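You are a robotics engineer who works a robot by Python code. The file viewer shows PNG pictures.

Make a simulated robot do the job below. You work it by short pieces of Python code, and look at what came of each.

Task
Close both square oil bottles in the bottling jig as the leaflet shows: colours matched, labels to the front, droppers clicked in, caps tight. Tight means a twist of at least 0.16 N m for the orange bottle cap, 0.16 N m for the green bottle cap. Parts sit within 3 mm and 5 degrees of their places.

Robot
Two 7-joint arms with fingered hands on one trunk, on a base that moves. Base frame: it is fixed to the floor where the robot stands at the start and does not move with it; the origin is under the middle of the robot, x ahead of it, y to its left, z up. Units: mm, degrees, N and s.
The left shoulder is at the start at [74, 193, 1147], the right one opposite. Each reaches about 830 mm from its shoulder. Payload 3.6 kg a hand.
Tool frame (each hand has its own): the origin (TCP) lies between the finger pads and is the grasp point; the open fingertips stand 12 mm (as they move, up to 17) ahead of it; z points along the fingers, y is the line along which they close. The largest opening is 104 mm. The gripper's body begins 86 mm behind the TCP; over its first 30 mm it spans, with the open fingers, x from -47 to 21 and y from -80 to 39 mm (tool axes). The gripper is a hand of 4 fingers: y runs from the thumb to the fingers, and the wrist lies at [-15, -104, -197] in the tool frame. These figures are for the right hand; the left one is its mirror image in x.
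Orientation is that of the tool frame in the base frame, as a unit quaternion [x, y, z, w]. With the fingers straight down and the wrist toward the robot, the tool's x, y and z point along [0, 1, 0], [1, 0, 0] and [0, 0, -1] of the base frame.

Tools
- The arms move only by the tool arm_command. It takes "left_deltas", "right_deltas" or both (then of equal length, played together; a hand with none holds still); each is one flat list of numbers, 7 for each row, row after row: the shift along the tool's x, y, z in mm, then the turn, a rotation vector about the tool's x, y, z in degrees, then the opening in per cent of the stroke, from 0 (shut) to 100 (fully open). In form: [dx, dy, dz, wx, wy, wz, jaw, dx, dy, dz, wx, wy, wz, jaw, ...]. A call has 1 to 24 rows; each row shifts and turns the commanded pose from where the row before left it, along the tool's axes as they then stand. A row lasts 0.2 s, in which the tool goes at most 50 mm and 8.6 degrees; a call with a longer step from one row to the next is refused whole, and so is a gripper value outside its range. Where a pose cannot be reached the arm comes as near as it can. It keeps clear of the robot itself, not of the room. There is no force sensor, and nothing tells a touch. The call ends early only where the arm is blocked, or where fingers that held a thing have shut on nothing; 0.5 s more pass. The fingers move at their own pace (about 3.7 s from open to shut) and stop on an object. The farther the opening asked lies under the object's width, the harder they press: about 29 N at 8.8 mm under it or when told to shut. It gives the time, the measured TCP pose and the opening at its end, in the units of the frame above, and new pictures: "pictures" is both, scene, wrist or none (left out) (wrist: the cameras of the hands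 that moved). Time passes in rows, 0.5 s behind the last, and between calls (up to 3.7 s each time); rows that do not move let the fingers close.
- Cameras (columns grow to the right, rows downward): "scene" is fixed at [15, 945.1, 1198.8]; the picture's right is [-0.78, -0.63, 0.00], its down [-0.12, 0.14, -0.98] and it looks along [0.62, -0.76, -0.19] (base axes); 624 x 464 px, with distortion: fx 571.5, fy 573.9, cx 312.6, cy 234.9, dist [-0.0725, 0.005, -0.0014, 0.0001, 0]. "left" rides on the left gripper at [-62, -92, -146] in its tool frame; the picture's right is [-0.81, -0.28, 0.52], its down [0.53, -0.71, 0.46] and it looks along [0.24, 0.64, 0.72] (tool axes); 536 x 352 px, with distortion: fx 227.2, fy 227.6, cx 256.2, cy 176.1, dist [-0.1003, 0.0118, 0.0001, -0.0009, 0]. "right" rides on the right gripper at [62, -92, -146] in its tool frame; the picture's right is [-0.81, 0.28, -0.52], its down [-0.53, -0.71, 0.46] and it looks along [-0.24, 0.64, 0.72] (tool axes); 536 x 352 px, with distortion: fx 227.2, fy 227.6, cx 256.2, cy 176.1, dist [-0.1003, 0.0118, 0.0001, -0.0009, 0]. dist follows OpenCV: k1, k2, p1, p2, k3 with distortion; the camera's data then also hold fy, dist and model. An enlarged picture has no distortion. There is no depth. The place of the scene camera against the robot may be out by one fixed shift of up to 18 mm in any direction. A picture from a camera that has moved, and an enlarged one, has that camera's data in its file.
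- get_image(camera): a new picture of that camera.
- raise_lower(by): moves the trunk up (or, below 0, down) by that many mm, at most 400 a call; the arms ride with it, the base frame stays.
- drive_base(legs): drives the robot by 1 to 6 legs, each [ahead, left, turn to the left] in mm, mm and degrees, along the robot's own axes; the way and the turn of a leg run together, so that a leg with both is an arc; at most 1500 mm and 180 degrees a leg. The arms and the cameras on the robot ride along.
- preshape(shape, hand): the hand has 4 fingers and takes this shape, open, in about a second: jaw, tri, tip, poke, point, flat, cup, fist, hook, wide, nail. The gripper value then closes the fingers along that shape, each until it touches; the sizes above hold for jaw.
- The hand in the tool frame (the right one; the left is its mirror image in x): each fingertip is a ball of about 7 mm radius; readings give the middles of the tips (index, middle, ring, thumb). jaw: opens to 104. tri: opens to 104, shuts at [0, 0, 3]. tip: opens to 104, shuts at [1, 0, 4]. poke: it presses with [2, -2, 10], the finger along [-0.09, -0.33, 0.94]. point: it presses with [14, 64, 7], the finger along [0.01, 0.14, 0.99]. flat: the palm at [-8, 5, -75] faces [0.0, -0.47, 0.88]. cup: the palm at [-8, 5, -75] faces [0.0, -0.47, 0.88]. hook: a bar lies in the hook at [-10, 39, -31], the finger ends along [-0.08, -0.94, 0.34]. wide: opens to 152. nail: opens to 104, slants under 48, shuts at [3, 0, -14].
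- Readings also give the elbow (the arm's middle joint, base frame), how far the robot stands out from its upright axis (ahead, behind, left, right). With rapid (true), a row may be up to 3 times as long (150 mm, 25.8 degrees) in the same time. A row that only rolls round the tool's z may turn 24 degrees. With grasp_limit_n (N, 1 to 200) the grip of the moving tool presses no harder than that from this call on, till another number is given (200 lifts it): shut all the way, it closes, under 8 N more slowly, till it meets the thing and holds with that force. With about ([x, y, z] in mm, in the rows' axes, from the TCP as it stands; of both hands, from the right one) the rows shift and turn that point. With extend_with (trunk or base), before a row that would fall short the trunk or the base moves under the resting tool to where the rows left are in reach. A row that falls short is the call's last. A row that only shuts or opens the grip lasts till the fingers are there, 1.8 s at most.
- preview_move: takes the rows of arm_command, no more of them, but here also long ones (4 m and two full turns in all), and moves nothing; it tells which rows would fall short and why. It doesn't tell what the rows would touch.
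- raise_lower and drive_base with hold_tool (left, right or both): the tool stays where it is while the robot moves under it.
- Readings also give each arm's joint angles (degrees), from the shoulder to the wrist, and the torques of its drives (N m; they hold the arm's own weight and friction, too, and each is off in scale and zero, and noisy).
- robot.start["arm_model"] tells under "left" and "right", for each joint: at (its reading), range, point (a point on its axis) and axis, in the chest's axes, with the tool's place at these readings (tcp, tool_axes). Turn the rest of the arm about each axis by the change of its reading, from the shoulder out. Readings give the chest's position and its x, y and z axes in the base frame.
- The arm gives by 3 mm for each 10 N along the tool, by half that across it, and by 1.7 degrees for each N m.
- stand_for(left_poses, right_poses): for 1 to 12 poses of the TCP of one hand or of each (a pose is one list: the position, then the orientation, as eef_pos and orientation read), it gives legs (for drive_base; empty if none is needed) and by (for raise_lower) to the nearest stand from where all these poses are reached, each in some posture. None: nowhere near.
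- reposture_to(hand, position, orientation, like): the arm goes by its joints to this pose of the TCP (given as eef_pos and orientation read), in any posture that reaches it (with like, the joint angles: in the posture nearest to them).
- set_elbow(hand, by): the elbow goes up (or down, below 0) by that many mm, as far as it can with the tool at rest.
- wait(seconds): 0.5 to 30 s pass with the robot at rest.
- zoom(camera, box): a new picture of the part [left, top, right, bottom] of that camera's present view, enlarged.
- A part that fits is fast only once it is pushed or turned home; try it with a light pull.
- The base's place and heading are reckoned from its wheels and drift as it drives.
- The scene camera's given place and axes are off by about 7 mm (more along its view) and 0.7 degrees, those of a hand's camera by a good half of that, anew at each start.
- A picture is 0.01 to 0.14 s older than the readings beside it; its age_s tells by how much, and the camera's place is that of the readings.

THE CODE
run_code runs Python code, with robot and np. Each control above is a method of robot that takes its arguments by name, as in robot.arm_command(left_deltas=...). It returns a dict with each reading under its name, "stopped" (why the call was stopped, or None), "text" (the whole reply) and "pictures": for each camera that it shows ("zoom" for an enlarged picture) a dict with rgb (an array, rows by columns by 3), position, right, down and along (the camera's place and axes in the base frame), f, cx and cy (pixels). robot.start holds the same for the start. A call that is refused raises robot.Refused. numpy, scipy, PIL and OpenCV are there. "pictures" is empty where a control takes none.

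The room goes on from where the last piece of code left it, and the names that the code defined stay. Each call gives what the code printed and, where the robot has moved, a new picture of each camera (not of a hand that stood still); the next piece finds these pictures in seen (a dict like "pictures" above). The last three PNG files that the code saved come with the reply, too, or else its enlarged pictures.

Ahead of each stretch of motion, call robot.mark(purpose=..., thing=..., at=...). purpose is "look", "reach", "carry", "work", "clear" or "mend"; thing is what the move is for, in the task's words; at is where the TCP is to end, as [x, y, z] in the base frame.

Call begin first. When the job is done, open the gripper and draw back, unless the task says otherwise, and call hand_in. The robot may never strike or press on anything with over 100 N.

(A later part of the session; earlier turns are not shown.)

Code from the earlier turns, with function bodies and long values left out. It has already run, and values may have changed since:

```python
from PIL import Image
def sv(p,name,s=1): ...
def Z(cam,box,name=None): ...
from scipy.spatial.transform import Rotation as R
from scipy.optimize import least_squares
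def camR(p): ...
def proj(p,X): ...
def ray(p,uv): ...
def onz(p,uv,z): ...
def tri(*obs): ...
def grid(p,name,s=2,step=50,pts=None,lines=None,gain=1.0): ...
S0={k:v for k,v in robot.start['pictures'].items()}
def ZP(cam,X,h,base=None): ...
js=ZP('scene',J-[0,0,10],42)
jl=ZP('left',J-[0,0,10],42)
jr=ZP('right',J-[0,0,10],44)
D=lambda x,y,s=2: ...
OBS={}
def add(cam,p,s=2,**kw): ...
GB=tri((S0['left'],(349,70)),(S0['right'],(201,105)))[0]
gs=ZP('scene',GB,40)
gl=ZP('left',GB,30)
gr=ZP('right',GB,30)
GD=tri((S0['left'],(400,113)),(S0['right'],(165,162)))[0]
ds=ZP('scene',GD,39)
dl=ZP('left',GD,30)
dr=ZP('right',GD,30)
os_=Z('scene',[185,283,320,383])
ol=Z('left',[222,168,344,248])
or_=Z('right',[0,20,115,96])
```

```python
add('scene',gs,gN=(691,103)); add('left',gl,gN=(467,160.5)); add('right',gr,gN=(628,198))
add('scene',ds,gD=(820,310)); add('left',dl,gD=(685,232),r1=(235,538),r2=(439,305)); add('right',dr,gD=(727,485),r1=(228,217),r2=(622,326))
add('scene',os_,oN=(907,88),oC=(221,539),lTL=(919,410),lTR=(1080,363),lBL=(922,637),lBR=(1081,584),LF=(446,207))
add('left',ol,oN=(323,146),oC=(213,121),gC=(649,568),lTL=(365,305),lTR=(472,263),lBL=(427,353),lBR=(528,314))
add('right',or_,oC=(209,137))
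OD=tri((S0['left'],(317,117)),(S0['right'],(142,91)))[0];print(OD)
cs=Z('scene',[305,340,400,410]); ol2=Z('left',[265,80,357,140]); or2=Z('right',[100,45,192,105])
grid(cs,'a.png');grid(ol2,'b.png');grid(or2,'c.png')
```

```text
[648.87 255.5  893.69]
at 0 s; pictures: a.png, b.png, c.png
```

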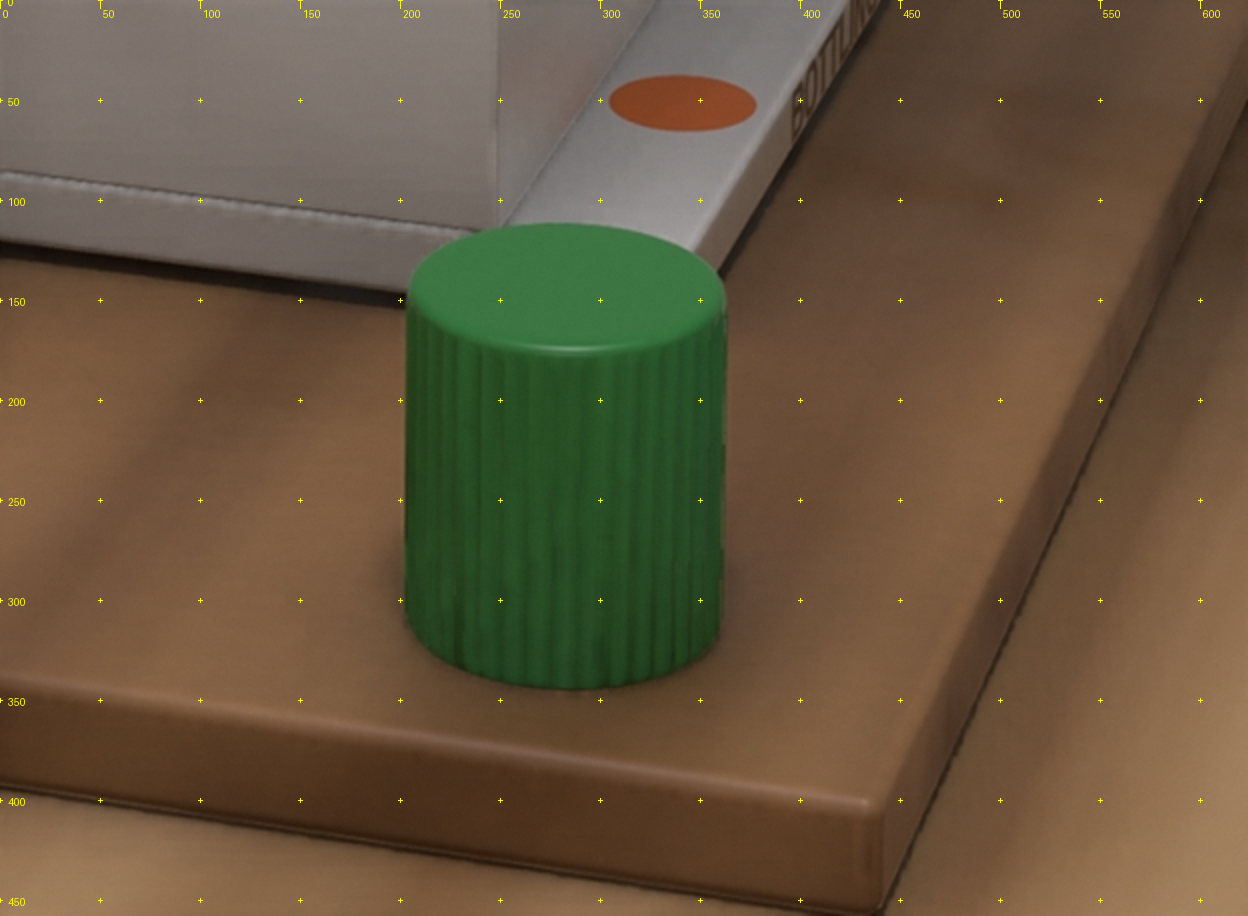

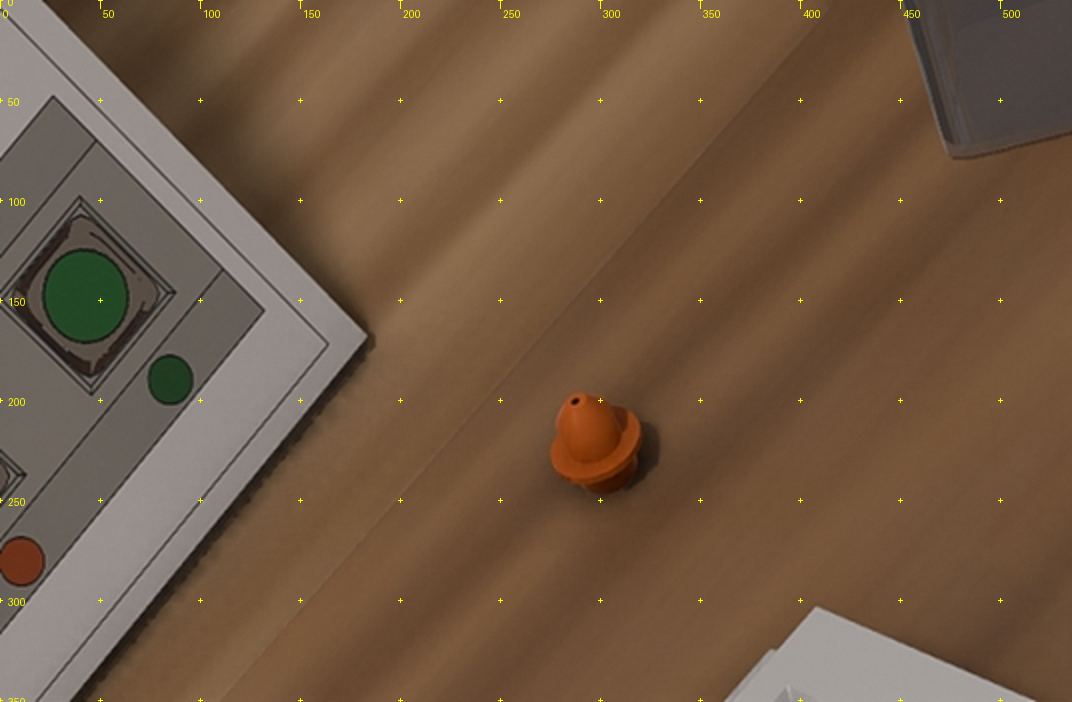

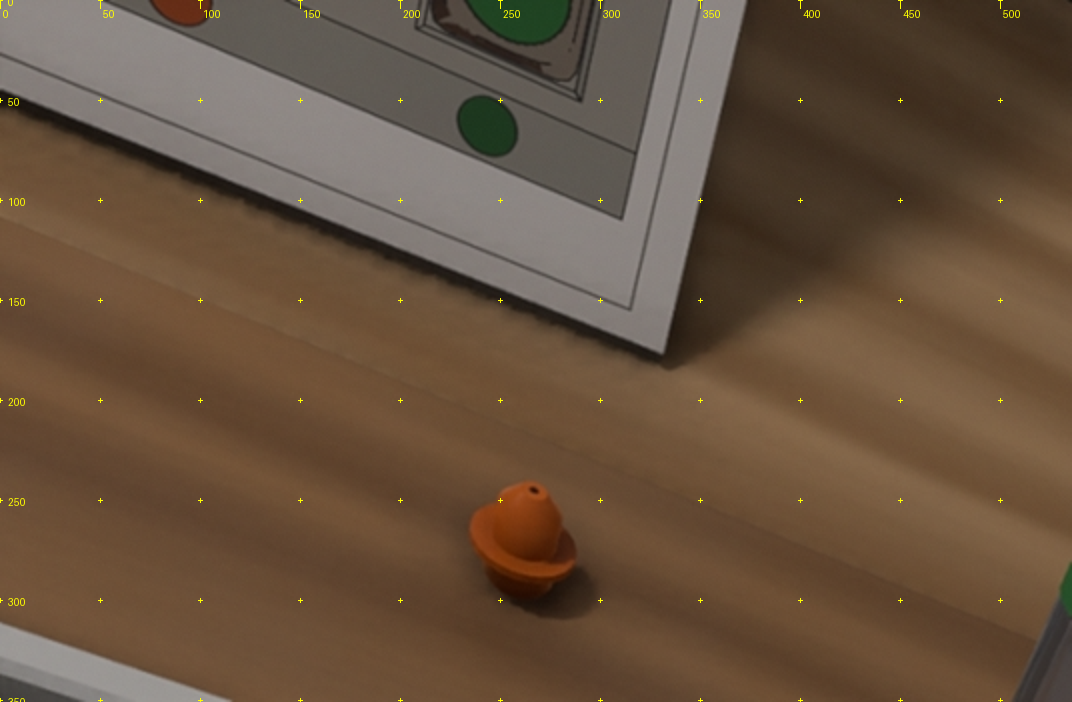

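```python
add('scene',cs,gC=(566,288)); add('scene',os_,Lg=(303,143),Lo=(160,241),Lc=(386,132))
add('left',ol2,oD=(575,401),LF=(328,343),Lg=(170,380),Lo=(21,561),Lc=(264,310))
add('right',or2,oD=(534,490),LF=(631,309),Lg=(487,126),Lc=(622,218))
ST=dict(robot.start)
def pose(r,h): return np.array(r[h+'_eef_pos'],float),R.from_quat(r[h+'_orientation'])
def tips(r,h):
    p,q=pose(r,h); return p+q.apply(r[h+'_fingertips'])
ts=Z('scene',[355,60,570,180]); tl=Z('left',[180,130,320,320]); tr=Z('right',[190,140,320,330])
allt=np.vstack([tips(ST,'left'),tips(ST,'right')])
def sph(p,X,r=7):
    d=X-p['position']; d/=np.linalg.norm(d); a=np.cross(d,[0,0,1]); a/=np.linalg.norm(a); b=np.cross(d,a)
    t=np.linspace(0,2*np.pi,40); return X+r*(np.outer(np.cos(t),a)+np.outer(np.sin(t),b))
grid(ts,'a.png',pts=allt,lines=[sph(ts,X) for X in allt],gain=1.5);grid(tl,'b.png',pts=allt[:4],lines=[sph(tl,X) for X in allt[:4]],gain=1.5);grid(tr,'c.png',pts=allt[4:],lines=[sph(tr,X) for X in allt[4:]],gain=1.5)
```

```text
at 0 s; pictures: a.png, b.png, c.png
```

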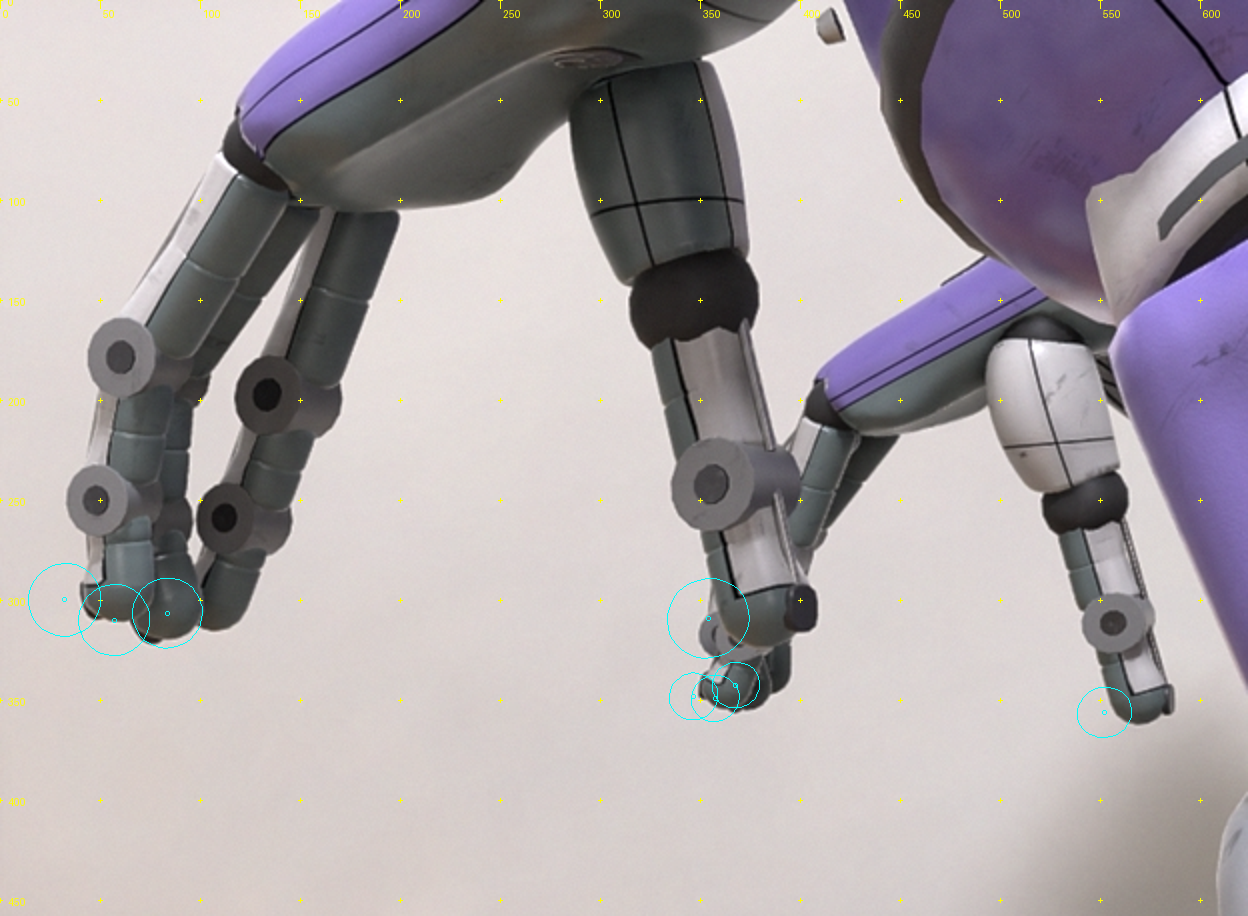

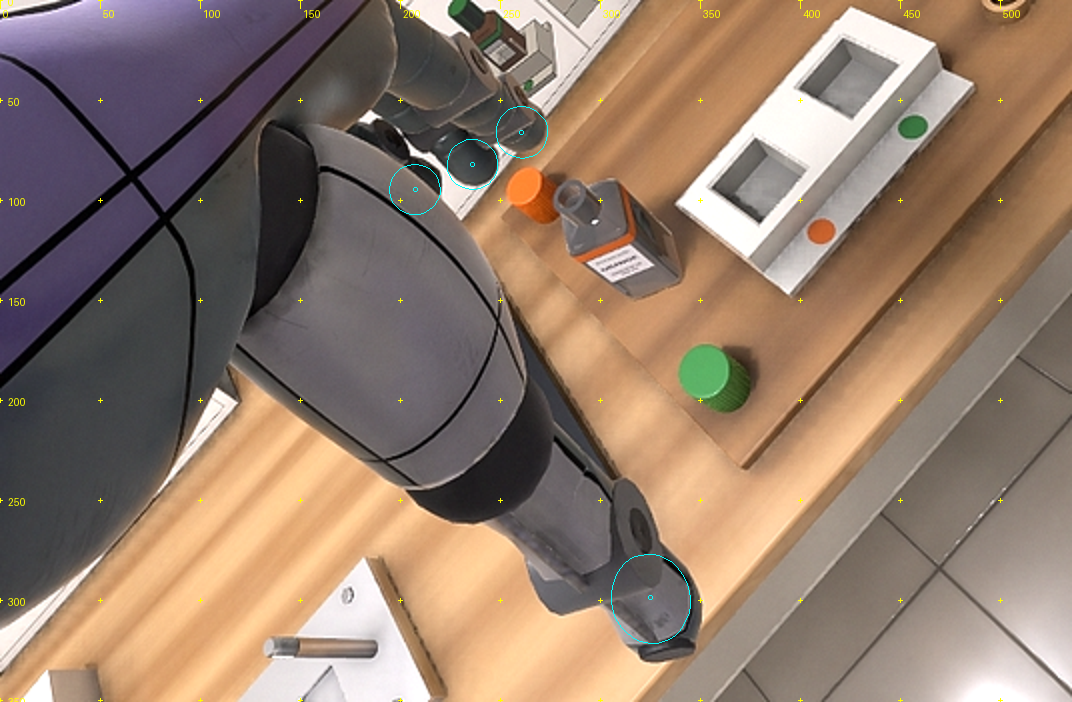

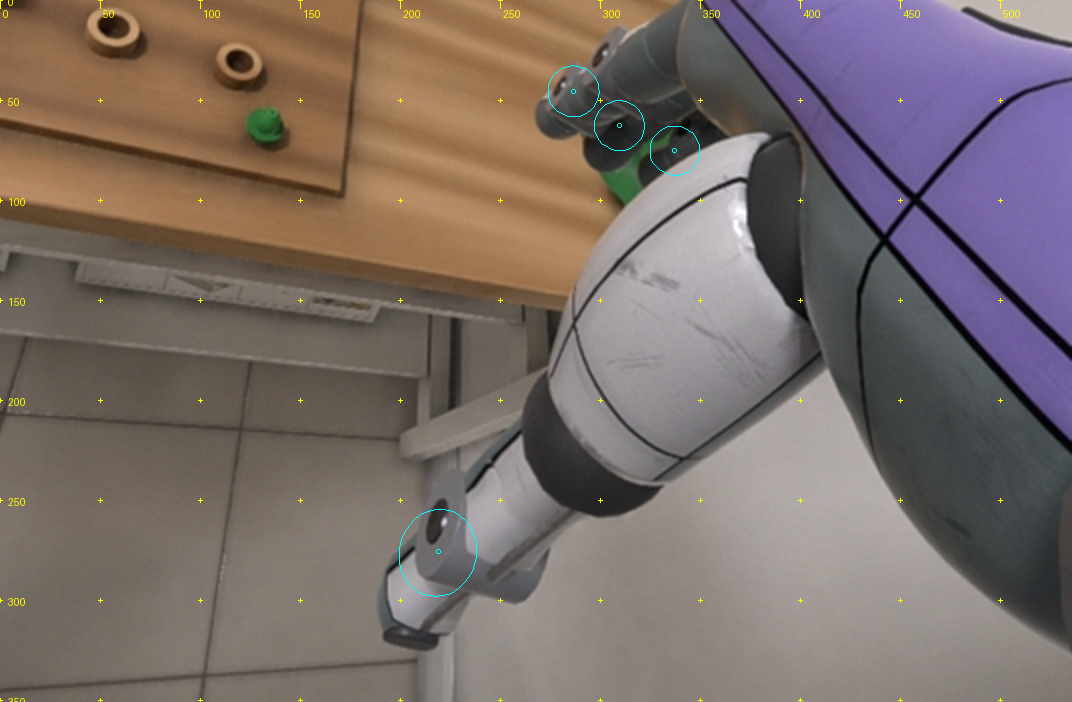

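```python
t1=ZP('scene',allt[1]+[0,0,15],30); t2=ZP('scene',(allt[3]+allt[7])/2+[0,0,10],38)
t3=ZP('left',allt[1],22); t4=ZP('left',allt[3],22); t5=ZP('right',allt[5],22); t6=ZP('right',allt[7]+[-3,3,0],22)
grid(t1,'a.png',gain=1.6);grid(t2,'b.png',gain=1.6)
ims=[grid(t,None,s=1,gain=2.0) for t in (t3,t4,t5,t6)]
def mosaic(ims,name,nc=2):
    w=max(i.width for i in ims);h=max(i.height for i in ims)
    M=Image.new('RGB',(w*nc,h*((len(ims)+nc-1)//nc)))
    for k,i in enumerate(ims): M.paste(i,((k%nc)*w,(k//nc)*h))
    M.save(name); return w,h
print(mosaic(ims,'c.png'))
print(robot.get_image(camera='left').keys())
```

```text
(536, 351)
dict_keys(['stopped', 'text', 'taken', 'pictures'])
at 0 s; pictures: a.png, b.png, c.png
```

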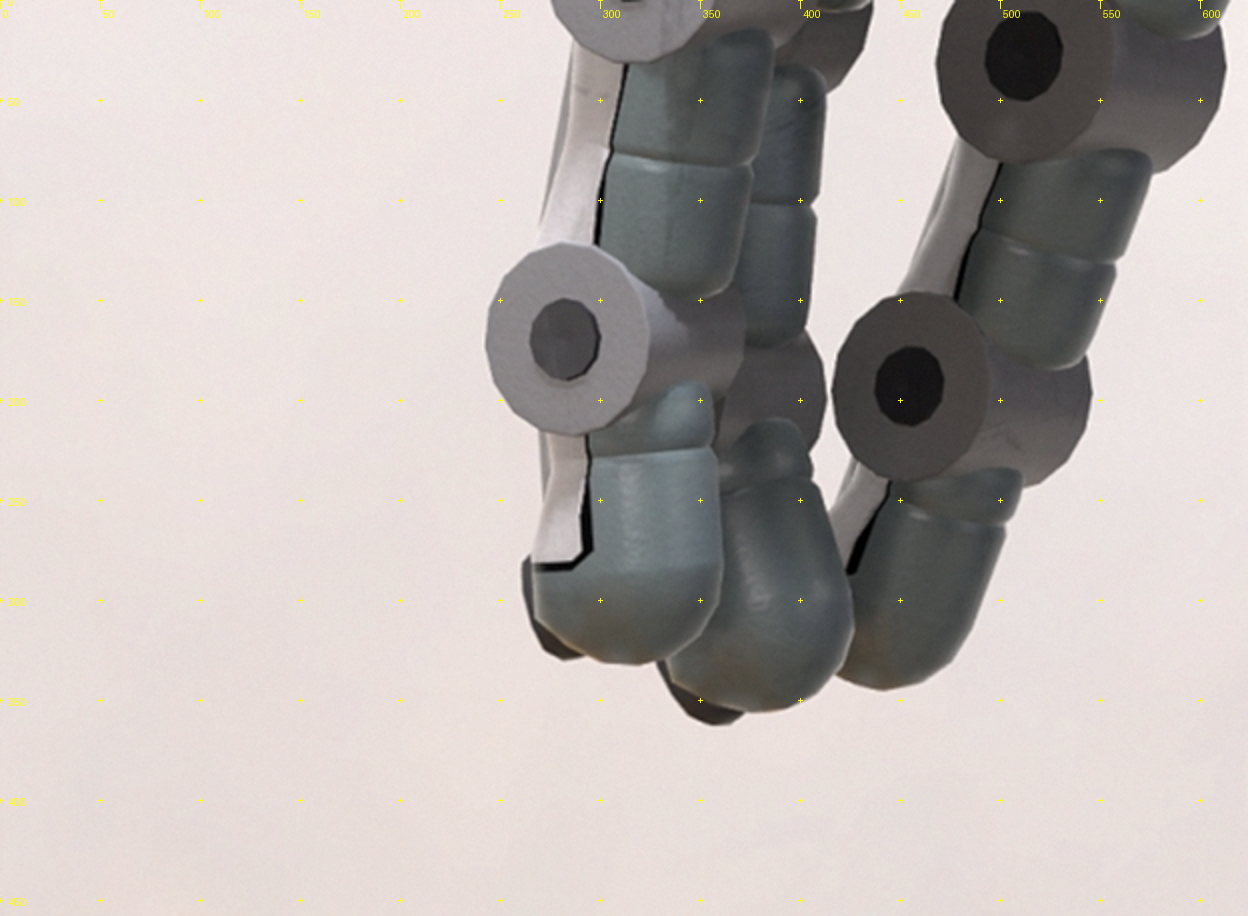

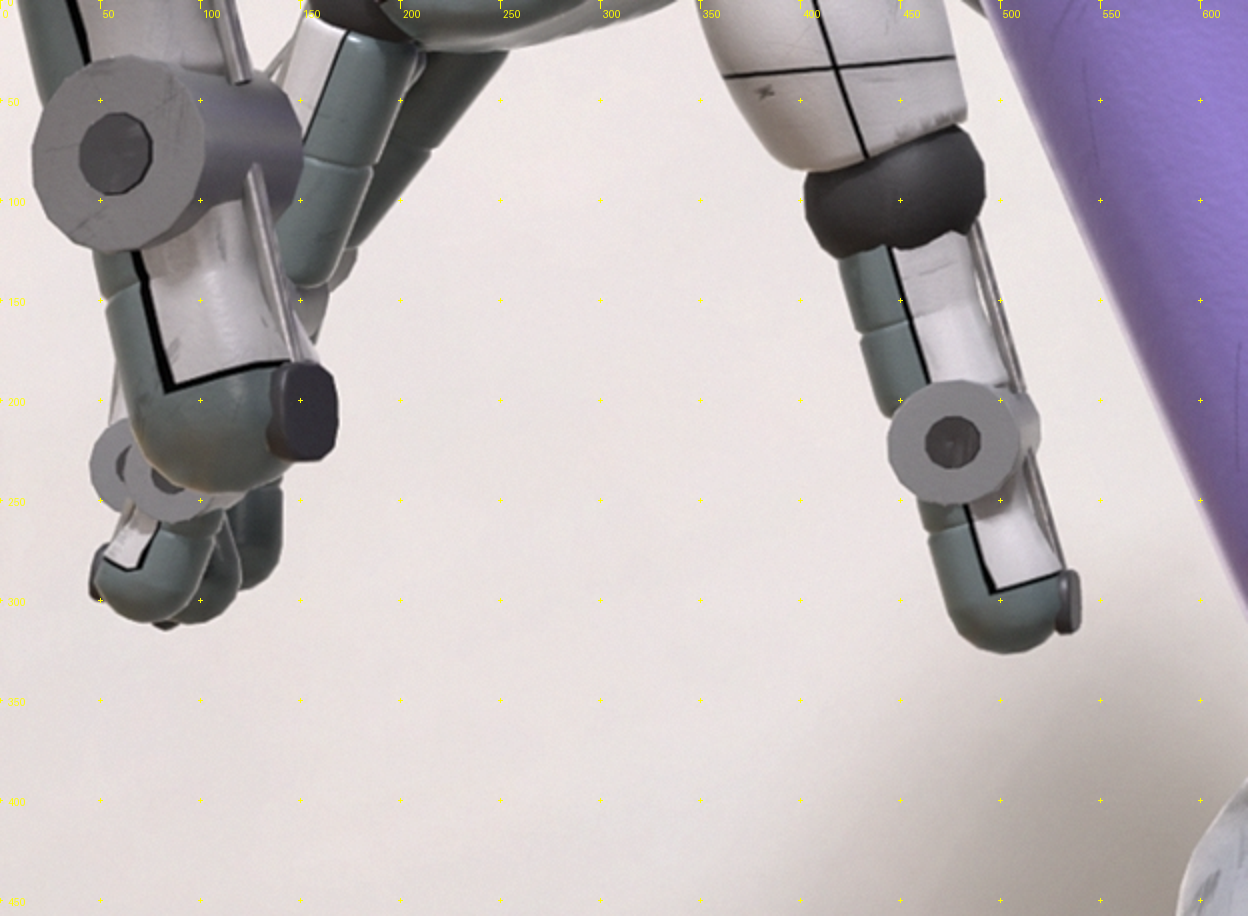

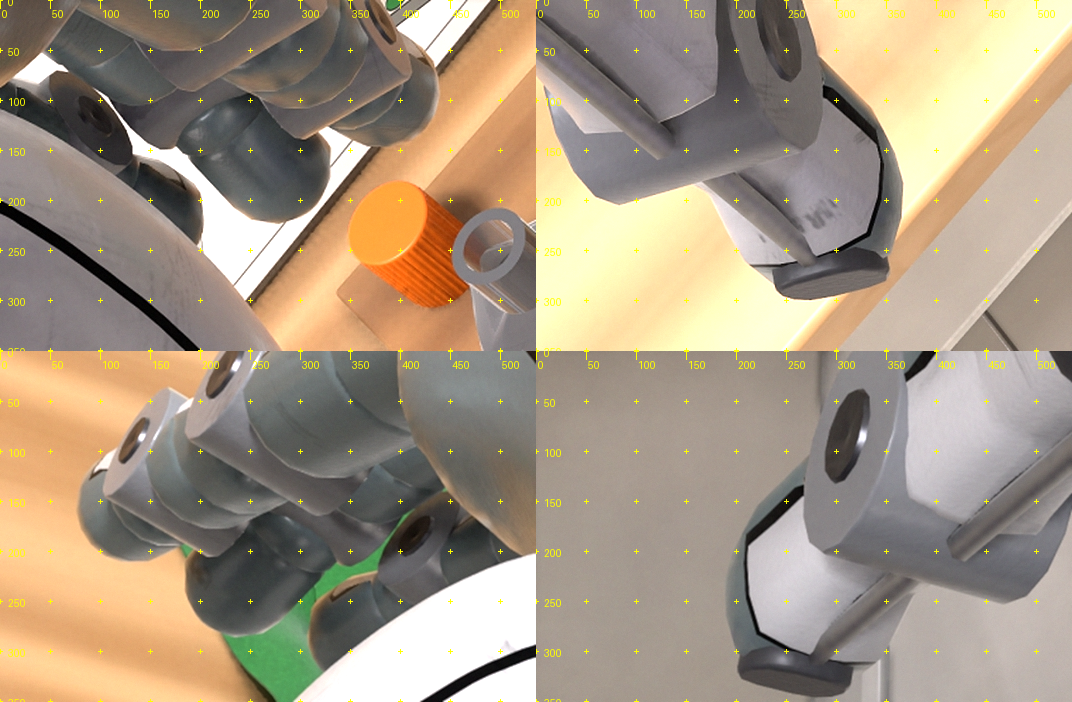

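```python
# generic bundle fit.  STOPS[id]=(hand,pos,rot) tool pose reading ; observations refer to a stop id or 'scene'
STOPS={'L0':('left',*pose(ST,'left')),'R0':('right',*pose(ST,'right'))}
R0=R.from_matrix(np.array([[0,1,0],[1,0,0],[0,0,-1.]]).T)
STOPS['L0']=('left',np.array([311.1,385.8,1179.6]),R0); STOPS['R0']=('right',np.array([355.5,4.7,1143.4]),R0)
MN={}
Ml=R0.as_matrix().T@camR(S0['left']).T; Mr=R0.as_matrix().T@camR(S0['right']).T
mir=lambda M:np.diag([-1,1,1])@M@np.diag([-1,1,1])
Mm=R.from_matrix([Ml,mir(Mr)]).mean().as_matrix()
MN['left']=(np.array([-62,-92,-146.]),Mm); MN['right']=(np.array([62,-92,-146.]),mir(Mm))
OB=[] # (point name, view id, pic, uv, sigma_mm)
for k,v in OBS.items():
    for c,p,uv in v: OB.append((k,{'scene':'scene','left':'L0','right':'R0'}[c],p,uv,0.3))
TP={} # tool points: name -> (stop, xyz, sigma)
nomR=np.array([[6,58.5,2.6],[-11,59.2,3.8],[-28.2,59.9,0],[0,-59,1.9]])
for i,n in enumerate('imrt'):
    TP['L0'+n]=('L0',nomR[i]*[-1,1,1],0.4); TP['R0'+n]=('R0',nomR[i],0.4)
def ob(view,p,s=2,sig=0.3,**kw):
    for k,v in kw.items(): OB.append((k,view,p,D(*v,s),sig))
ob('scene',t1,sig=.6,L0r=(628,572),L0m=(760,620),L0i=(888,600)); ob('scene',t2,sig=.6,L0t=(222,398),R0t=(1006,592),R0i=(150,567),R0m=(186,570))
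ob('L0',t3,1,.6,L0m=(279,171),L0i=(387,96),L0r=(153,215)); ob('L0',t4,1,.8,L0t=(281,198))
ob('R0',t5,1,.6,R0m=(237,234),R0i=(130,159),R0r=(360,286)); ob('R0',t6,1,.8,R0t=(276,246))
CAL={'scene':np.zeros(6),'left':np.zeros(6),'right':np.zeros(6)}; SN={}; PT={}
rv=lambda w:R.from_rotvec(np.radians(w)).as_matrix()
def toolpose(s,SN_):
    h,p,q=STOPS[s]; n=SN_.get(s,np.zeros(6)); return p+n[:3],rv(n[3:])@q.as_matrix()
def campose(view,CAL_,SN_):
    if view=='scene':
        c=CAL_['scene']; return S0['scene']['position']+c[:3],rv(c[3:])@camR(S0['scene']).T
    h=STOPS[view][0]; P,M=toolpose(view,SN_); c=CAL_[h]
    return P+M@(MN[h][0]+c[:3]),M@rv(c[3:])@MN[h][1]
def fix(p,view):
    o,M=campose(view,CAL,SN); q=dict(p); q['position']=o; q['right'],q['down'],q['along']=M.T; return q
LEVEL=[['FL','FR','BR','BL','oFL','oFR','oBR','oBL','gFL','gFR','gBR','gBL'],['od','gd','bFR','bFL'],['oN','gN'],['oC','gC'],['oD','gD'],['r1','r2'],['lTL','lTR'],['lBL','lBR'],['Lg','Lo']]
VERT=[('FL','bFL'),('FR','bFR'),('lTL','lBL'),('lTR','lBR')]
def BA(verbose=True,sp=0.6,sr=0.12):
    names=sorted({o[0] for o in OB}); names=[n for n in names if n in TP or len({o[1] for o in OB if o[0]==n})>1]
    for n in names:
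        if n not in PT:
            if n in TP: P,M=toolpose(TP[n][0],SN); PT[n]=P+M@TP[n][1]
            else: PT[n]=tri(*[(fix(o[2],o[1]),o[3]) for o in OB if o[0]==n])[0]
    st=list(STOPS); cs_=list(CAL); obs=[o for o in OB if o[0] in names]
    xy=np.array([[(o[3][0]-o[2]['cx'])/o[2]['f'],(o[3][1]-o[2]['cy'])/o[2]['f']] for o in obs]); sg=np.array([o[4] for o in obs])
    pi=np.array([names.index(o[0]) for o in obs]); views=['scene']+st; vi=np.array([views.index(o[1]) for o in obs])
    def unpack(x):
        C={c:x[6*i:6*i+6] for i,c in enumerate(cs_)}; k=18
        N={s:x[k+6*i:k+6*i+6] for i,s in enumerate(st)}; k+=6*len(st)
        return C,N,x[k:].reshape(-1,3)
    def res(x):
        C,N,X=unpack(x); cp=[campose(v,C,N) for v in views]
        O=np.array([c[0] for c in cp])[vi]; M=np.array([c[1] for c in cp])[vi]
        c=np.einsum('nij,ni->nj',M,X[pi]-O); e=(c[:,:2]-xy*c[:,2:])/sg[:,None]
        r=[e.ravel(),C['scene']/[10,10,10,.6,.6,.6],C['left']/[3,3,3,.35,.35,.35],C['right']/[3,3,3,.35,.35,.35]]
        for s in st: r.append(N[s]/[sp,sp,sp,sr,sr,sr])
        for n in names:
            if n in TP: P,M=toolpose(TP[n][0],N); r.append((X[names.index(n)]-P-M@TP[n][1])/TP[n][2])
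        for L in LEVEL:
            z=np.array([X[names.index(n),2] for n in L if n in names]); r.append((z-z.mean())/0.2)
        for a,b in VERT: r.append((X[names.index(a),:2]-X[names.index(b),:2])/0.2)
        return np.concatenate(r)
    x0=np.concatenate([CAL[c] for c in cs_]+[SN.get(s,np.zeros(6)) for s in st]+[PT[n] for n in names])
    sol=least_squares(res,x0,loss='soft_l1',f_scale=2.5); C,N,X=unpack(sol.x)
    CAL.update(C);SN.update(N);PT.update(dict(zip(names,X)))
    sd=np.sqrt(np.diag(np.linalg.inv(sol.jac.T@sol.jac))); Cs,Ns,Xs=unpack(sd)
    e=np.linalg.norm(res(sol.x)[:2*len(obs)].reshape(-1,2),axis=1)*sg
    print('rms mm',np.sqrt((e**2).mean()),'worst',[(obs[i][0],obs[i][1],round(e[i],2)) for i in np.argsort(-e)[:6]])
    for c in C: print(c,C[c],'+-',Cs[c])
    for s in st[-4:]: print(s,N[s])
    if verbose:
        for n,x,s in zip(names,X,Xs): print(n,x,s)
BA()
```

```text
rms mm 0.3123225608554249 worst [('R0t', 'R0', np.float64(1.56)), ('L0t', 'L0', np.float64(1.33)), ('L0r', 'L0', np.float64(0.99)), ('R0m', 'scene', np.float64(0.69)), ('oFR', 'scene', np.float64(0.62)), ('R0t', 'scene', np.float64(0.55))]
scene [ 6.08  9.57 -1.27  0.16 -0.02  0.01] +- [2.02 2.26 0.98 0.07 0.09 0.12]
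left [ 1.11  3.14 -0.69  0.54 -0.39 -0.22] +- [0.77 0.66 0.78 0.15 0.15 0.16]
right [ 0.32  5.09 -4.79 -0.26 -0.23 -0.06] +- [0.82 0.73 0.78 0.14 0.14 0.16]
L0 [-0.03 -0.18  0.01 -0.04  0.09 -0.01]
R0 [ 0.01  0.15 -0.01 -0.02  0.    0.02]
BL [497.7  395.78 918.86] [0.96 0.89 0.95]
BR [554.89 246.98 918.91] [0.95 0.76 0.94]
FL [442.07 373.99 918.79] [0.84 0.78 0.94]
FR [499.64 225.55 918.9 ] [0.83 0.68 0.93]
L0i [ 369.52  379.62 1176.82] [0.65 0.67 0.59]
L0m [ 370.22  396.63 1175.67] [0.66 0.68 0.59]
L0r [ 371.16  413.52 1179.57] [0.67 0.69 0.6 ]
L0t [ 251.9   385.77 1177.88] [0.66 0.69 0.6 ]
LF [747.53 289.25 882.37] [1.5  1.13 1.19]
Lc [753.67 298.61 898.67] [1.5  1.14 1.16]
Lg [744.37 327.78 905.22] [1.47 1.14 1.14]
Lo [719.83 383.18 905.26] [1.46 1.18 1.15]
R0i [ 413.92   10.87 1140.81] [0.66 0.67 0.58]
R0m [ 414.83   -6.12 1139.59] [0.67 0.68 0.59]
R0r [ 415.4   -23.21 1143.31] [0.69 0.69 0.63]
R0t [ 296.43    4.74 1141.49] [0.65 0.69 0.6 ]
bFL [442.06 373.95 893.28] [0.86 0.79 1.  ]
bFR [499.63 225.59 893.15] [0.84 0.69 0.99]
gBL [526.   301.84 918.84] [0.91 0.77 0.94]
gBR [541.39 260.77 919.  ] [0.93 0.75 0.94]
gC [397.31 424.75 916.45] [0.86 0.88 1.01]
gD [516.71  81.8  908.97] [0.91 0.79 0.97]
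gFL [484.48 286.11 918.9 ] [0.83 0.7  0.94]
gFR [500.17 245.31 918.95] [0.84 0.7  0.93]
gN [679.5  130.63 988.86] [1.21 0.93 0.87]
gd [475.76 258.86 893.23] [0.83 0.69 0.99]
lBL [474.03 454.17 917.65] [0.95 0.96 1.  ]
lBR [468.94 426.02 917.69] [0.91 0.9  1.  ]
lTL [474.07 454.11 950.41] [0.95 0.96 0.92]
lTR [468.94 425.9  950.37] [0.91 0.9  0.92]
oBL [497.03 376.37 918.91] [0.92 0.84 0.95]
oBR [512.61 335.25 918.95] [0.91 0.79 0.95]
oC [578.73 489.53 916.62] [1.2  1.16 1.04]
oD [650.94 255.75 908.97] [1.29 0.93 1.  ]
oFL [455.63 360.67 918.9 ] [0.84 0.77 0.94]
oFR [471.09 319.86 919.03] [0.84 0.73 0.94]
oN [491.43 436.71 988.87] [0.93 0.91 0.86]
od [446.94 333.59 893.21] [0.84 0.74 0.99]
r1 [519.2  173.84 895.97] [0.89 0.72 0.98]
r2 [542.7  113.2  895.94] [0.96 0.79 0.99]
at 0 s; pictures: none, as the robot has not moved
```

```python
def prof(p,view,axis_xy,pts,s=2):
    # radial offset and height of silhouette points about a vertical axis
    q=fix(p,view); out=[]
    for uv in pts:
        o,d=ray(q,D(*uv,s)); t=((np.array(axis_xy[:2])-o[:2])@d[:2])/(d[:2]@d[:2]); X=o+t*d
        n=np.array([d[1],-d[0]]);n/=np.linalg.norm(n); out.append([(X[:2]-axis_xy[:2])@n,X[2]])
    return np.array(out)
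print('dropper',prof(ds,'scene',PT['gD'],[(806,310),(835,311),(779,346),(860,347),(778,398),(859,400),(750,400),(885,403),(750,410),(885,413),(773,430),(861,433),(773,462),(860,465),(778,472),(855,474)]))
print('cap',prof(cs,'scene',PT['gC'],[(406,295),(727,298),(405,615),(721,620)]))
print('cap o',prof(os_,'scene',PT['oC'],[(116,546),(327,538),(123,758),(332,750)]))
print('neck',prof(os_,'scene',PT['oN'],[(832,89),(982,87),(859,89),(955,88),(835,212),(983,208)]))
print('ring',prof(ds,'scene',PT['r2'],[(485,408),(643,409),(485,488),(641,490)]))
l=PT['lTL']-PT['lTR']; print('orange label normal',np.degrees(np.arctan2(l[0],-l[1])))
# green label corners on known heights
for uv,z in [((548,427),950.4),((664,412),950.4),((493,536),917.7),((608,518),917.7)]: print(onz(fix(gr,'R0'),D(*uv),z))
for uv in [(597,169),(408,388)]: print('floor corner',onz(fix(jl,'L0'),D(*uv),893.2))
for a,b,c in [((622,252),(579,124),(700,350)),((458,429),(381,348),(304,219))]:
    print('chamfer low',tri((fix(js,'scene'),D(*a)),(fix(jl,'L0'),D(*b)),(fix(jr,'R0'),D(*c))))
def circ(c,r,z,n=40):
    t=np.linspace(0,2*np.pi,n); return np.stack([c[0]+r*np.cos(t),c[1]+r*np.sin(t),z+0*t],1)
def sq(c,w,yaw,z,rc=0.01):
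    P=[]
    for k in range(4):
        a=np.radians(90*k); cc=(w/2-rc)*np.sqrt(2)*np.array([np.cos(a+np.pi/4),np.sin(a+np.pi/4)])
        for t in np.linspace(a,a+np.pi/2,6): P.append(cc+rc*np.array([np.cos(t),np.sin(t)]))
    P=np.array(P+[P[0]])@rv([0,0,yaw])[:2,:2].T+np.array(c[:2]); return np.c_[P,np.full(len(P),z)]
def bottle(N,yaw,w=38.5):
    z=N[2]; return [circ(N,10,z),circ(N,6.5,z),sq(N,w+.6,yaw,z-29,4),sq(N,w+.6,yaw,z-36.5,4),sq(N,w,yaw,z-104,4)]
grid(fix(os_,'scene'),'a.png',lines=bottle(PT['oN'],-10.2),step=0,gain=1.5)
grid(fix(gs,'scene'),'b.png',lines=bottle(PT['gN'],43),step=0,gain=1.5)
grid(fix(gr,'R0'),'c.png',lines=bottle(PT['gN'],43),step=0,gain=1.5)
```

```text
dropper [[ -2.   908.92]
 [  2.4  908.96]
 [ -5.94 903.  ]
 [  6.35 903.42]
 [ -5.87 894.68]
 [  6.44 894.96]
 [-10.12 894.17]
 [ 10.4  894.69]
 [-10.08 892.57]
 [ 10.44 893.1 ]
 [ -6.49 889.52]
 [  6.9  889.7 ]
 [ -6.35 884.38]
 [  6.9  884.57]
 [ -5.54 882.81]
 [  6.18 883.08]]
cap [[-14.97 915.29]
 [ 15.03 915.79]
 [-14.88 883.08]
 [ 14.91 883.46]]
cap o [[-14.99 917.02]
 [ 15.12 915.92]
 [-15.29 884.4 ]
 [ 14.77 883.04]]
neck [[-10.4  988.92]
 [ 10.56 988.82]
 [ -6.63 988.82]
 [  6.78 988.72]
 [-10.24 970.98]
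 [ 10.54 971.16]]
ring [[-11.91 895.48]
 [ 12.04 896.21]
 [-11.66 882.72]
 [ 12.04 883.33]]
orange label normal 169.70388775168917
[656.79 121.32 950.4 ]
[680.88 106.1  950.4 ]
[656.65 121.07 917.7 ]
[681.04 105.46 917.7 ]
floor corner [540.7  261.76 893.2 ]
floor corner [510.94 336.72 893.2 ]
chamfer low (array([519.55, 279.2 , 932.38]), array([ 8.58, 15.7 , 11.73]))
chamfer low (array([492.71, 350.39, 931.72]), array([ 8.33, 15.59, 12.63]))
at 0 s; pictures: a.png, b.png, c.png
```

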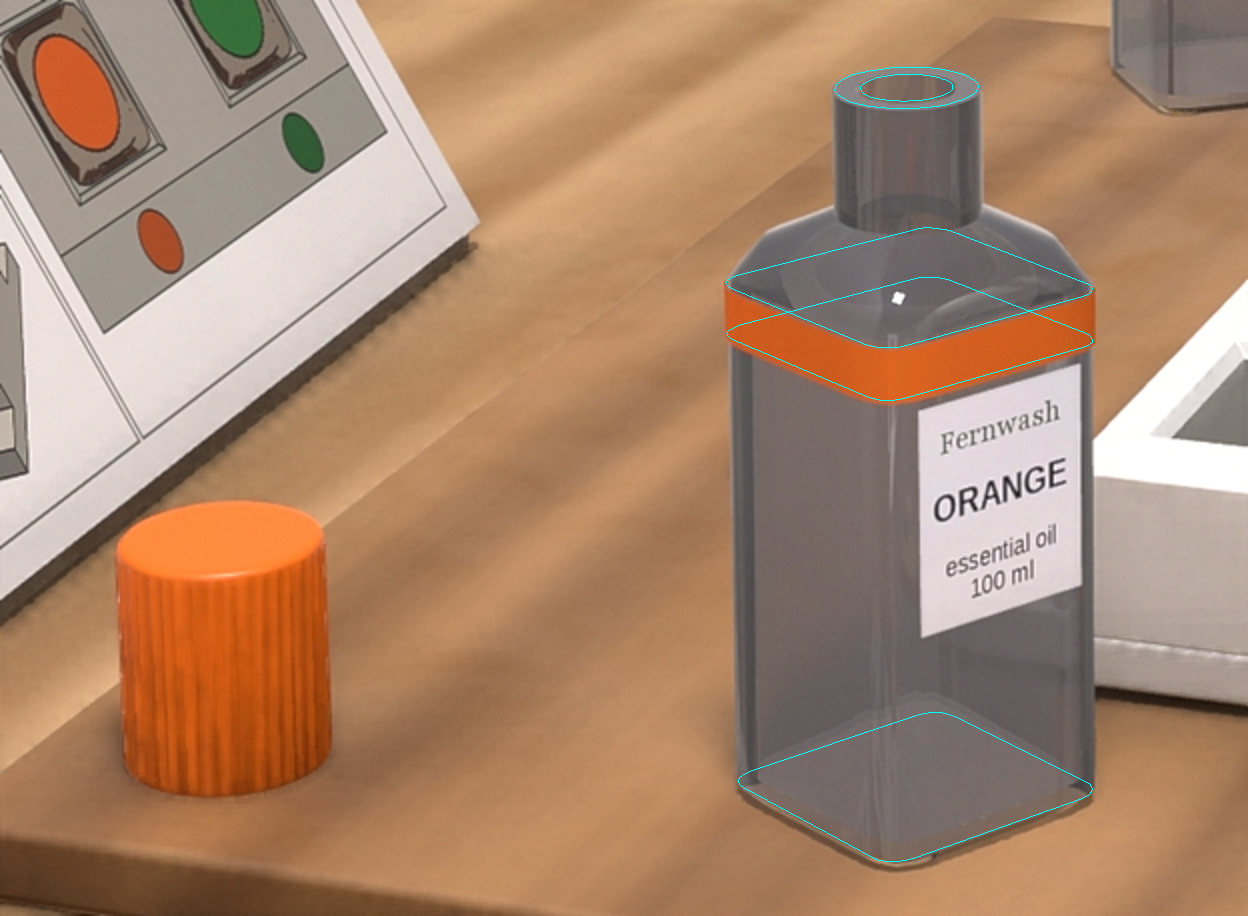

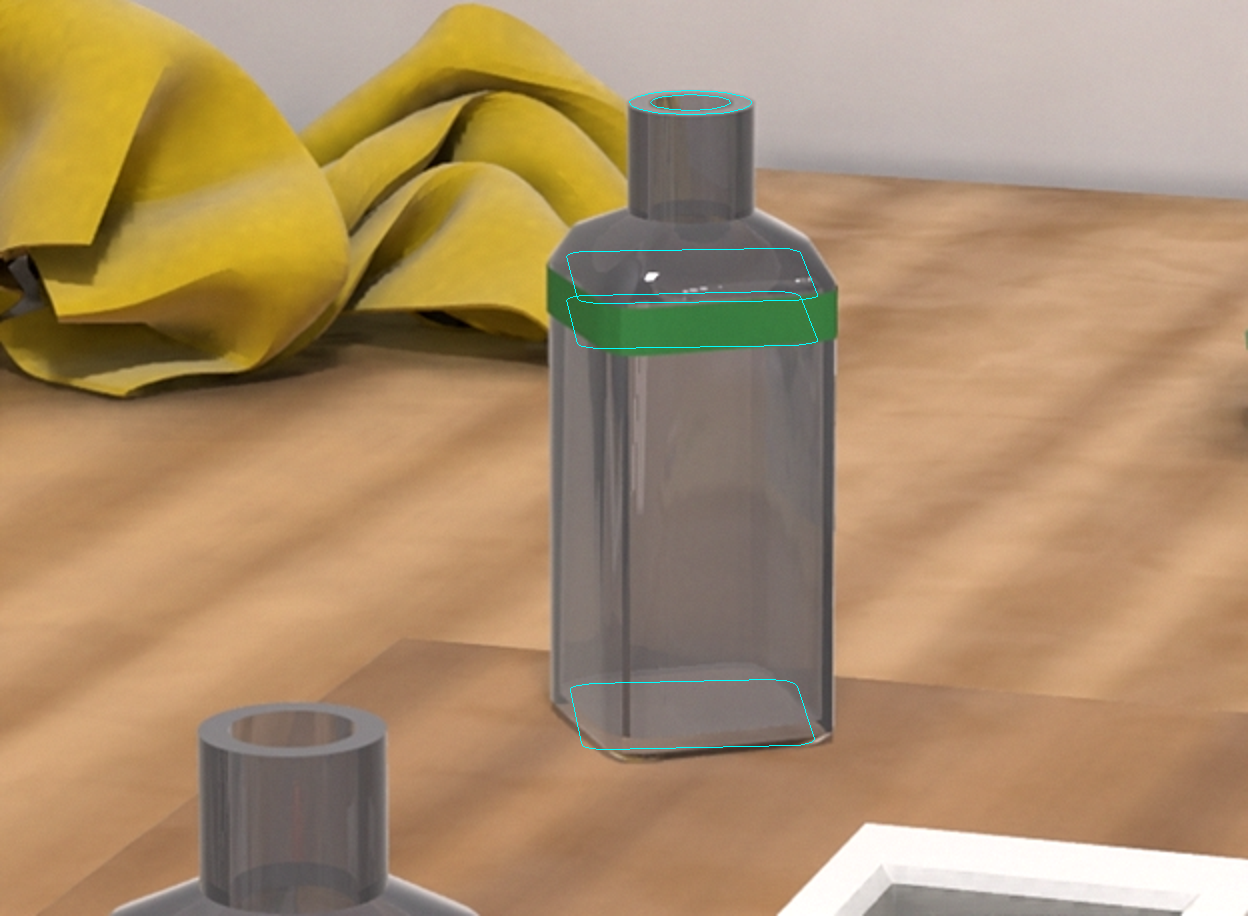

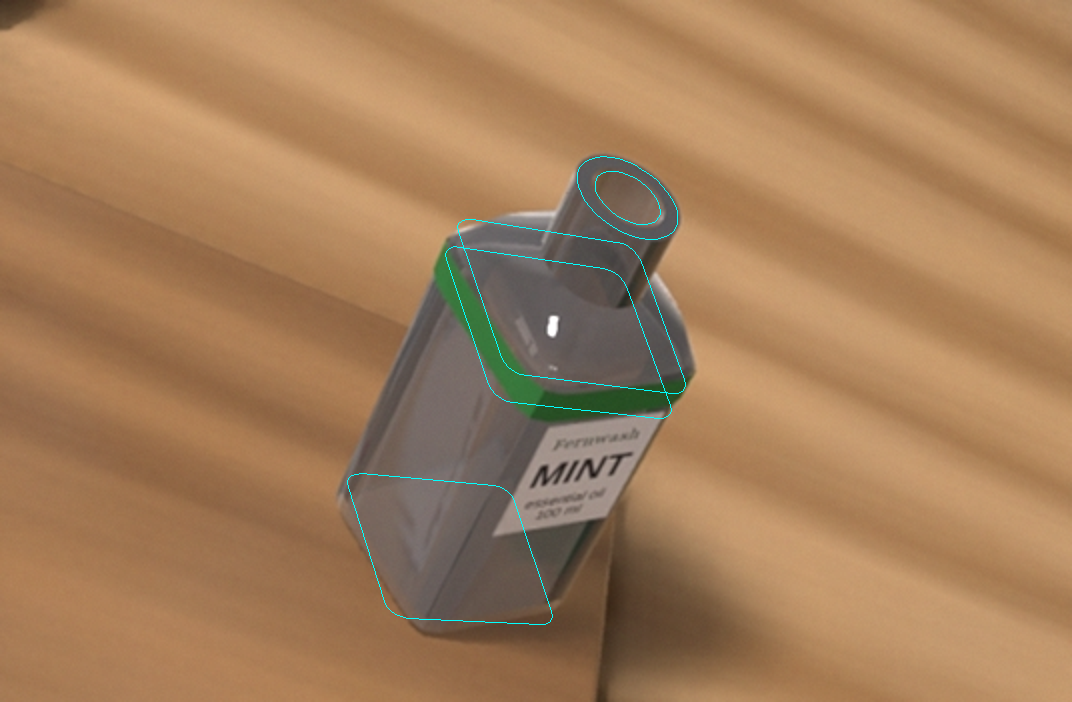

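```python
from scipy.spatial.transform import Slerp
def Y(yaw): return R.from_euler('z',yaw,degrees=True)*R0
CMD={'left':[STOPS['L0'][1].copy(),R0,100.],'right':[STOPS['R0'][1].copy(),R0,100.]}
def torows(h,poses,start=None):
    p,q,_=start or CMD[h]; rows=[]
    for P,Q,j in poses:
        P=np.array(P,float); rows+=list(q.inv().apply(P-p))+list(np.degrees((q.inv()*Q).as_rotvec()))+[j]; p,q=P,Q
    return [float(a) for a in rows]
def prev(h,wps):
    r=robot.preview_move(**{h+'_deltas':torows(h,[(P,Y(y) if np.isscalar(y) else y,100) for P,y in wps])}); return r
oP=np.mean([PT[k] for k in('oFL','oFR','oBL','oBR')],0); gP=np.mean([PT[k] for k in('gFL','gFR','gBL','gBR')],0); print(oP,gP)
at=lambda P,z:np.array([P[0],P[1],z],float)
r=prev('left',[(at(PT['oN'],1030),-10.3),(at(PT['oN'],945),-10.3),(at(PT['oN'],1000),-10.3),(at(oP,1000),21.2),(at(oP,955),21.2)]);print(r)
print(prev('right',[(at(PT['gN'],1030),57.5),(at(PT['gN'],945),57.5),(at(PT['gN'],1000),57.5),(at(gP,1000),21.2),(at(gP,955),21.2),(at(gP,1030),21.2),(at(PT['gD'],960),30),(at(PT['gD'],900),30),(at(gP,1030),40),(at(PT['oD'],900),40),(at(oP,1030),40),(at(oP,1000),40)])['text'])
for h in ('left','right'):
  for P in (oP,gP):
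    print(h,P,'neg',prev(h,[(at(P,1010),y) for y in range(0,-200,-10)])['text'])
    print(h,P,'pos',prev(h,[(at(P,1010),y) for y in range(0,200,10)])['text'])
```

```text
[484.09 348.04 918.95] [513.01 273.51 918.92]
{'stopped': None, 'text': 'every row is in reach\nleft fingertips at the last pose, as now bent (base frame): [[540.0, 363.0, 952.0], [535.0, 380.0, 951.0], [530.0, 396.0, 955.0], [429.0, 327.0, 953.0]]', 'every row is in reach': '', 'left fingertips at the last pose, as now bent (base frame)': [[540.0, 363.0, 952.0], [535.0, 380.0, 951.0], [530.0, 396.0, 955.0], [429.0, 327.0, 953.0]], 'pictures': {}}
right hand would fall short: row 1, 2, 3, 4, 10, 11, 12 (row 1: joint 7 at its end (1 is at the shoulder); short by 57.0 mm and 9.0 degrees; no clear posture reaches the last pose from here; it does with the base 71.0 mm ahead and 71.0 to the left; it does with the tool turned by [15.0, -1.0, 0.0] degrees about the base axes; with extend_with the robot looks for a place from which the rows are in reach)
right fingertips at the last pose, as now bent (base frame): [[525.0, 390.0, 996.0], [537.0, 378.0, 995.0], [547.0, 365.0, 999.0], [439.0, 310.0, 997.0]]
left [484.09 348.04 918.95] neg every row is in reach
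left fingertips at the last pose, as now bent (base frame): [[428.0, 364.0, 1007.0], [424.0, 348.0, 1006.0], [420.0, 331.0, 1010.0], [542.0, 338.0, 1008.0]]
left [484.09 348.04 918.95] pos left hand would fall short: row 17, 18, 19, 20 (row 17: joint 2, 7 at its end (1 is at the shoulder); short by 2.0 mm and 4.0 degrees; another posture of the arm reaches the last pose; with extend_with the robot looks for a place from which the rows are in reach)
left fingertips at the last pose, as now bent (base frame): [[426.0, 344.0, 1007.0], [428.0, 327.0, 1006.0], [430.0, 310.0, 1010.0], [542.0, 358.0, 1008.0]]
left [513.01 273.51 918.92] neg left hand would fall short: row 19, 20 (row 19: joint 2, 6 at its end (1 is at the shoulder); short by 3.0 mm and 6.0 degrees; another posture of the arm reaches the last pose; with extend_with the robot looks for a place from which the rows are in reach)
left fingertips at the last pose, as now bent (base frame): [[457.0, 290.0, 1007.0], [453.0, 273.0, 1006.0], [449.0, 257.0, 1010.0], [571.0, 263.0, 1008.0]]
left [513.01 273.51 918.92] pos left hand would fall short: row 15, 16, 17, 18, 19, 20 (row 15: joint 2, 6, 7 at its end (1 is at the shoulder); short by 3.0 mm and 6.0 degrees; another posture of the arm reaches the last pose; with extend_with the robot looks for a place from which the rows are in reach)
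left fingertips at the last pose, as now bent (base frame): [[455.0, 270.0, 1007.0], [457.0, 253.0, 1006.0], [459.0, 236.0, 1010.0], [571.0, 284.0, 1008.0]]
right [484.09 348.04 918.95] neg right hand would fall short: row 1, 2, 3, 4, 5, 6, 7, 8, 9, 10, 11, 12, 13, 14, 15, 16, 17, 18, 19, 20 (row 1: the arm would meet the robot's body; short by 387.0 mm and 0.0 degrees; no clear posture reaches the last pose from here; it does with the base 141.0 mm ahead and 141.0 to the left; with extend_with the robot looks for a place from which the rows are in reach)
right fingertips at the last pose, as now bent (base frame): [[426.0, 353.0, 1006.0], [428.0, 369.0, 1005.0], [431.0, 386.0, 1009.0], [542.0, 338.0, 1007.0]]
right [484.09 348.04 918.95] pos right hand would fall short: row 1, 2, 3, 4, 5, 6, 7, 8, 9, 10, 11, 12, 13, 14, 15, 16, 17, 18, 19, 20 (row 1: the arm would meet the robot's body; short by 387.0 mm and 0.0 degrees; no clear posture reaches the last pose from here; it does with the base 212.0 mm ahead and 212.0 to the left; with extend_with the robot looks for a place from which the rows are in reach)
right fingertips at the last pose, as now bent (base frame): [[428.0, 332.0, 1006.0], [424.0, 349.0, 1005.0], [421.0, 366.0, 1009.0], [542.0, 359.0, 1007.0]]
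right [513.01 273.51 918.92] neg right hand would fall short: row 1, 2, 3, 4, 5, 6, 7, 8, 9, 10, 11, 12, 13, 14, 15, 16, 17, 18, 19, 20 (row 1: the arm would meet the robot's body; short by 34.0 mm and 0.0 degrees; no clear posture reaches the last pose from here; it does with the base 141.0 mm ahead and 141.0 to the left; with extend_with the robot looks for a place from which the rows are in reach)
right fingertips at the last pose, as now bent (base frame): [[455.0, 278.0, 1006.0], [457.0, 295.0, 1005.0], [460.0, 312.0, 1009.0], [571.0, 264.0, 1007.0]]
right [513.01 273.51 918.92] pos right hand would fall short: row 1, 2, 3, 8, 9, 10, 11, 12, 13, 14, 15, 16, 17, 18, 19, 20 (row 1: the arm would meet the robot's body; short by 34.0 mm and 0.0 degrees; no clear posture reaches the last pose from here; it does with the base 141.0 mm ahead and 141.0 to the left; with extend_with the robot looks for a place from which the rows are in reach)
right fingertips at the last pose, as now bent (base frame): [[457.0, 258.0, 1006.0], [453.0, 274.0, 1005.0], [450.0, 291.0, 1009.0], [571.0, 284.0, 1007.0]]
at 0 s; pictures: scene
```

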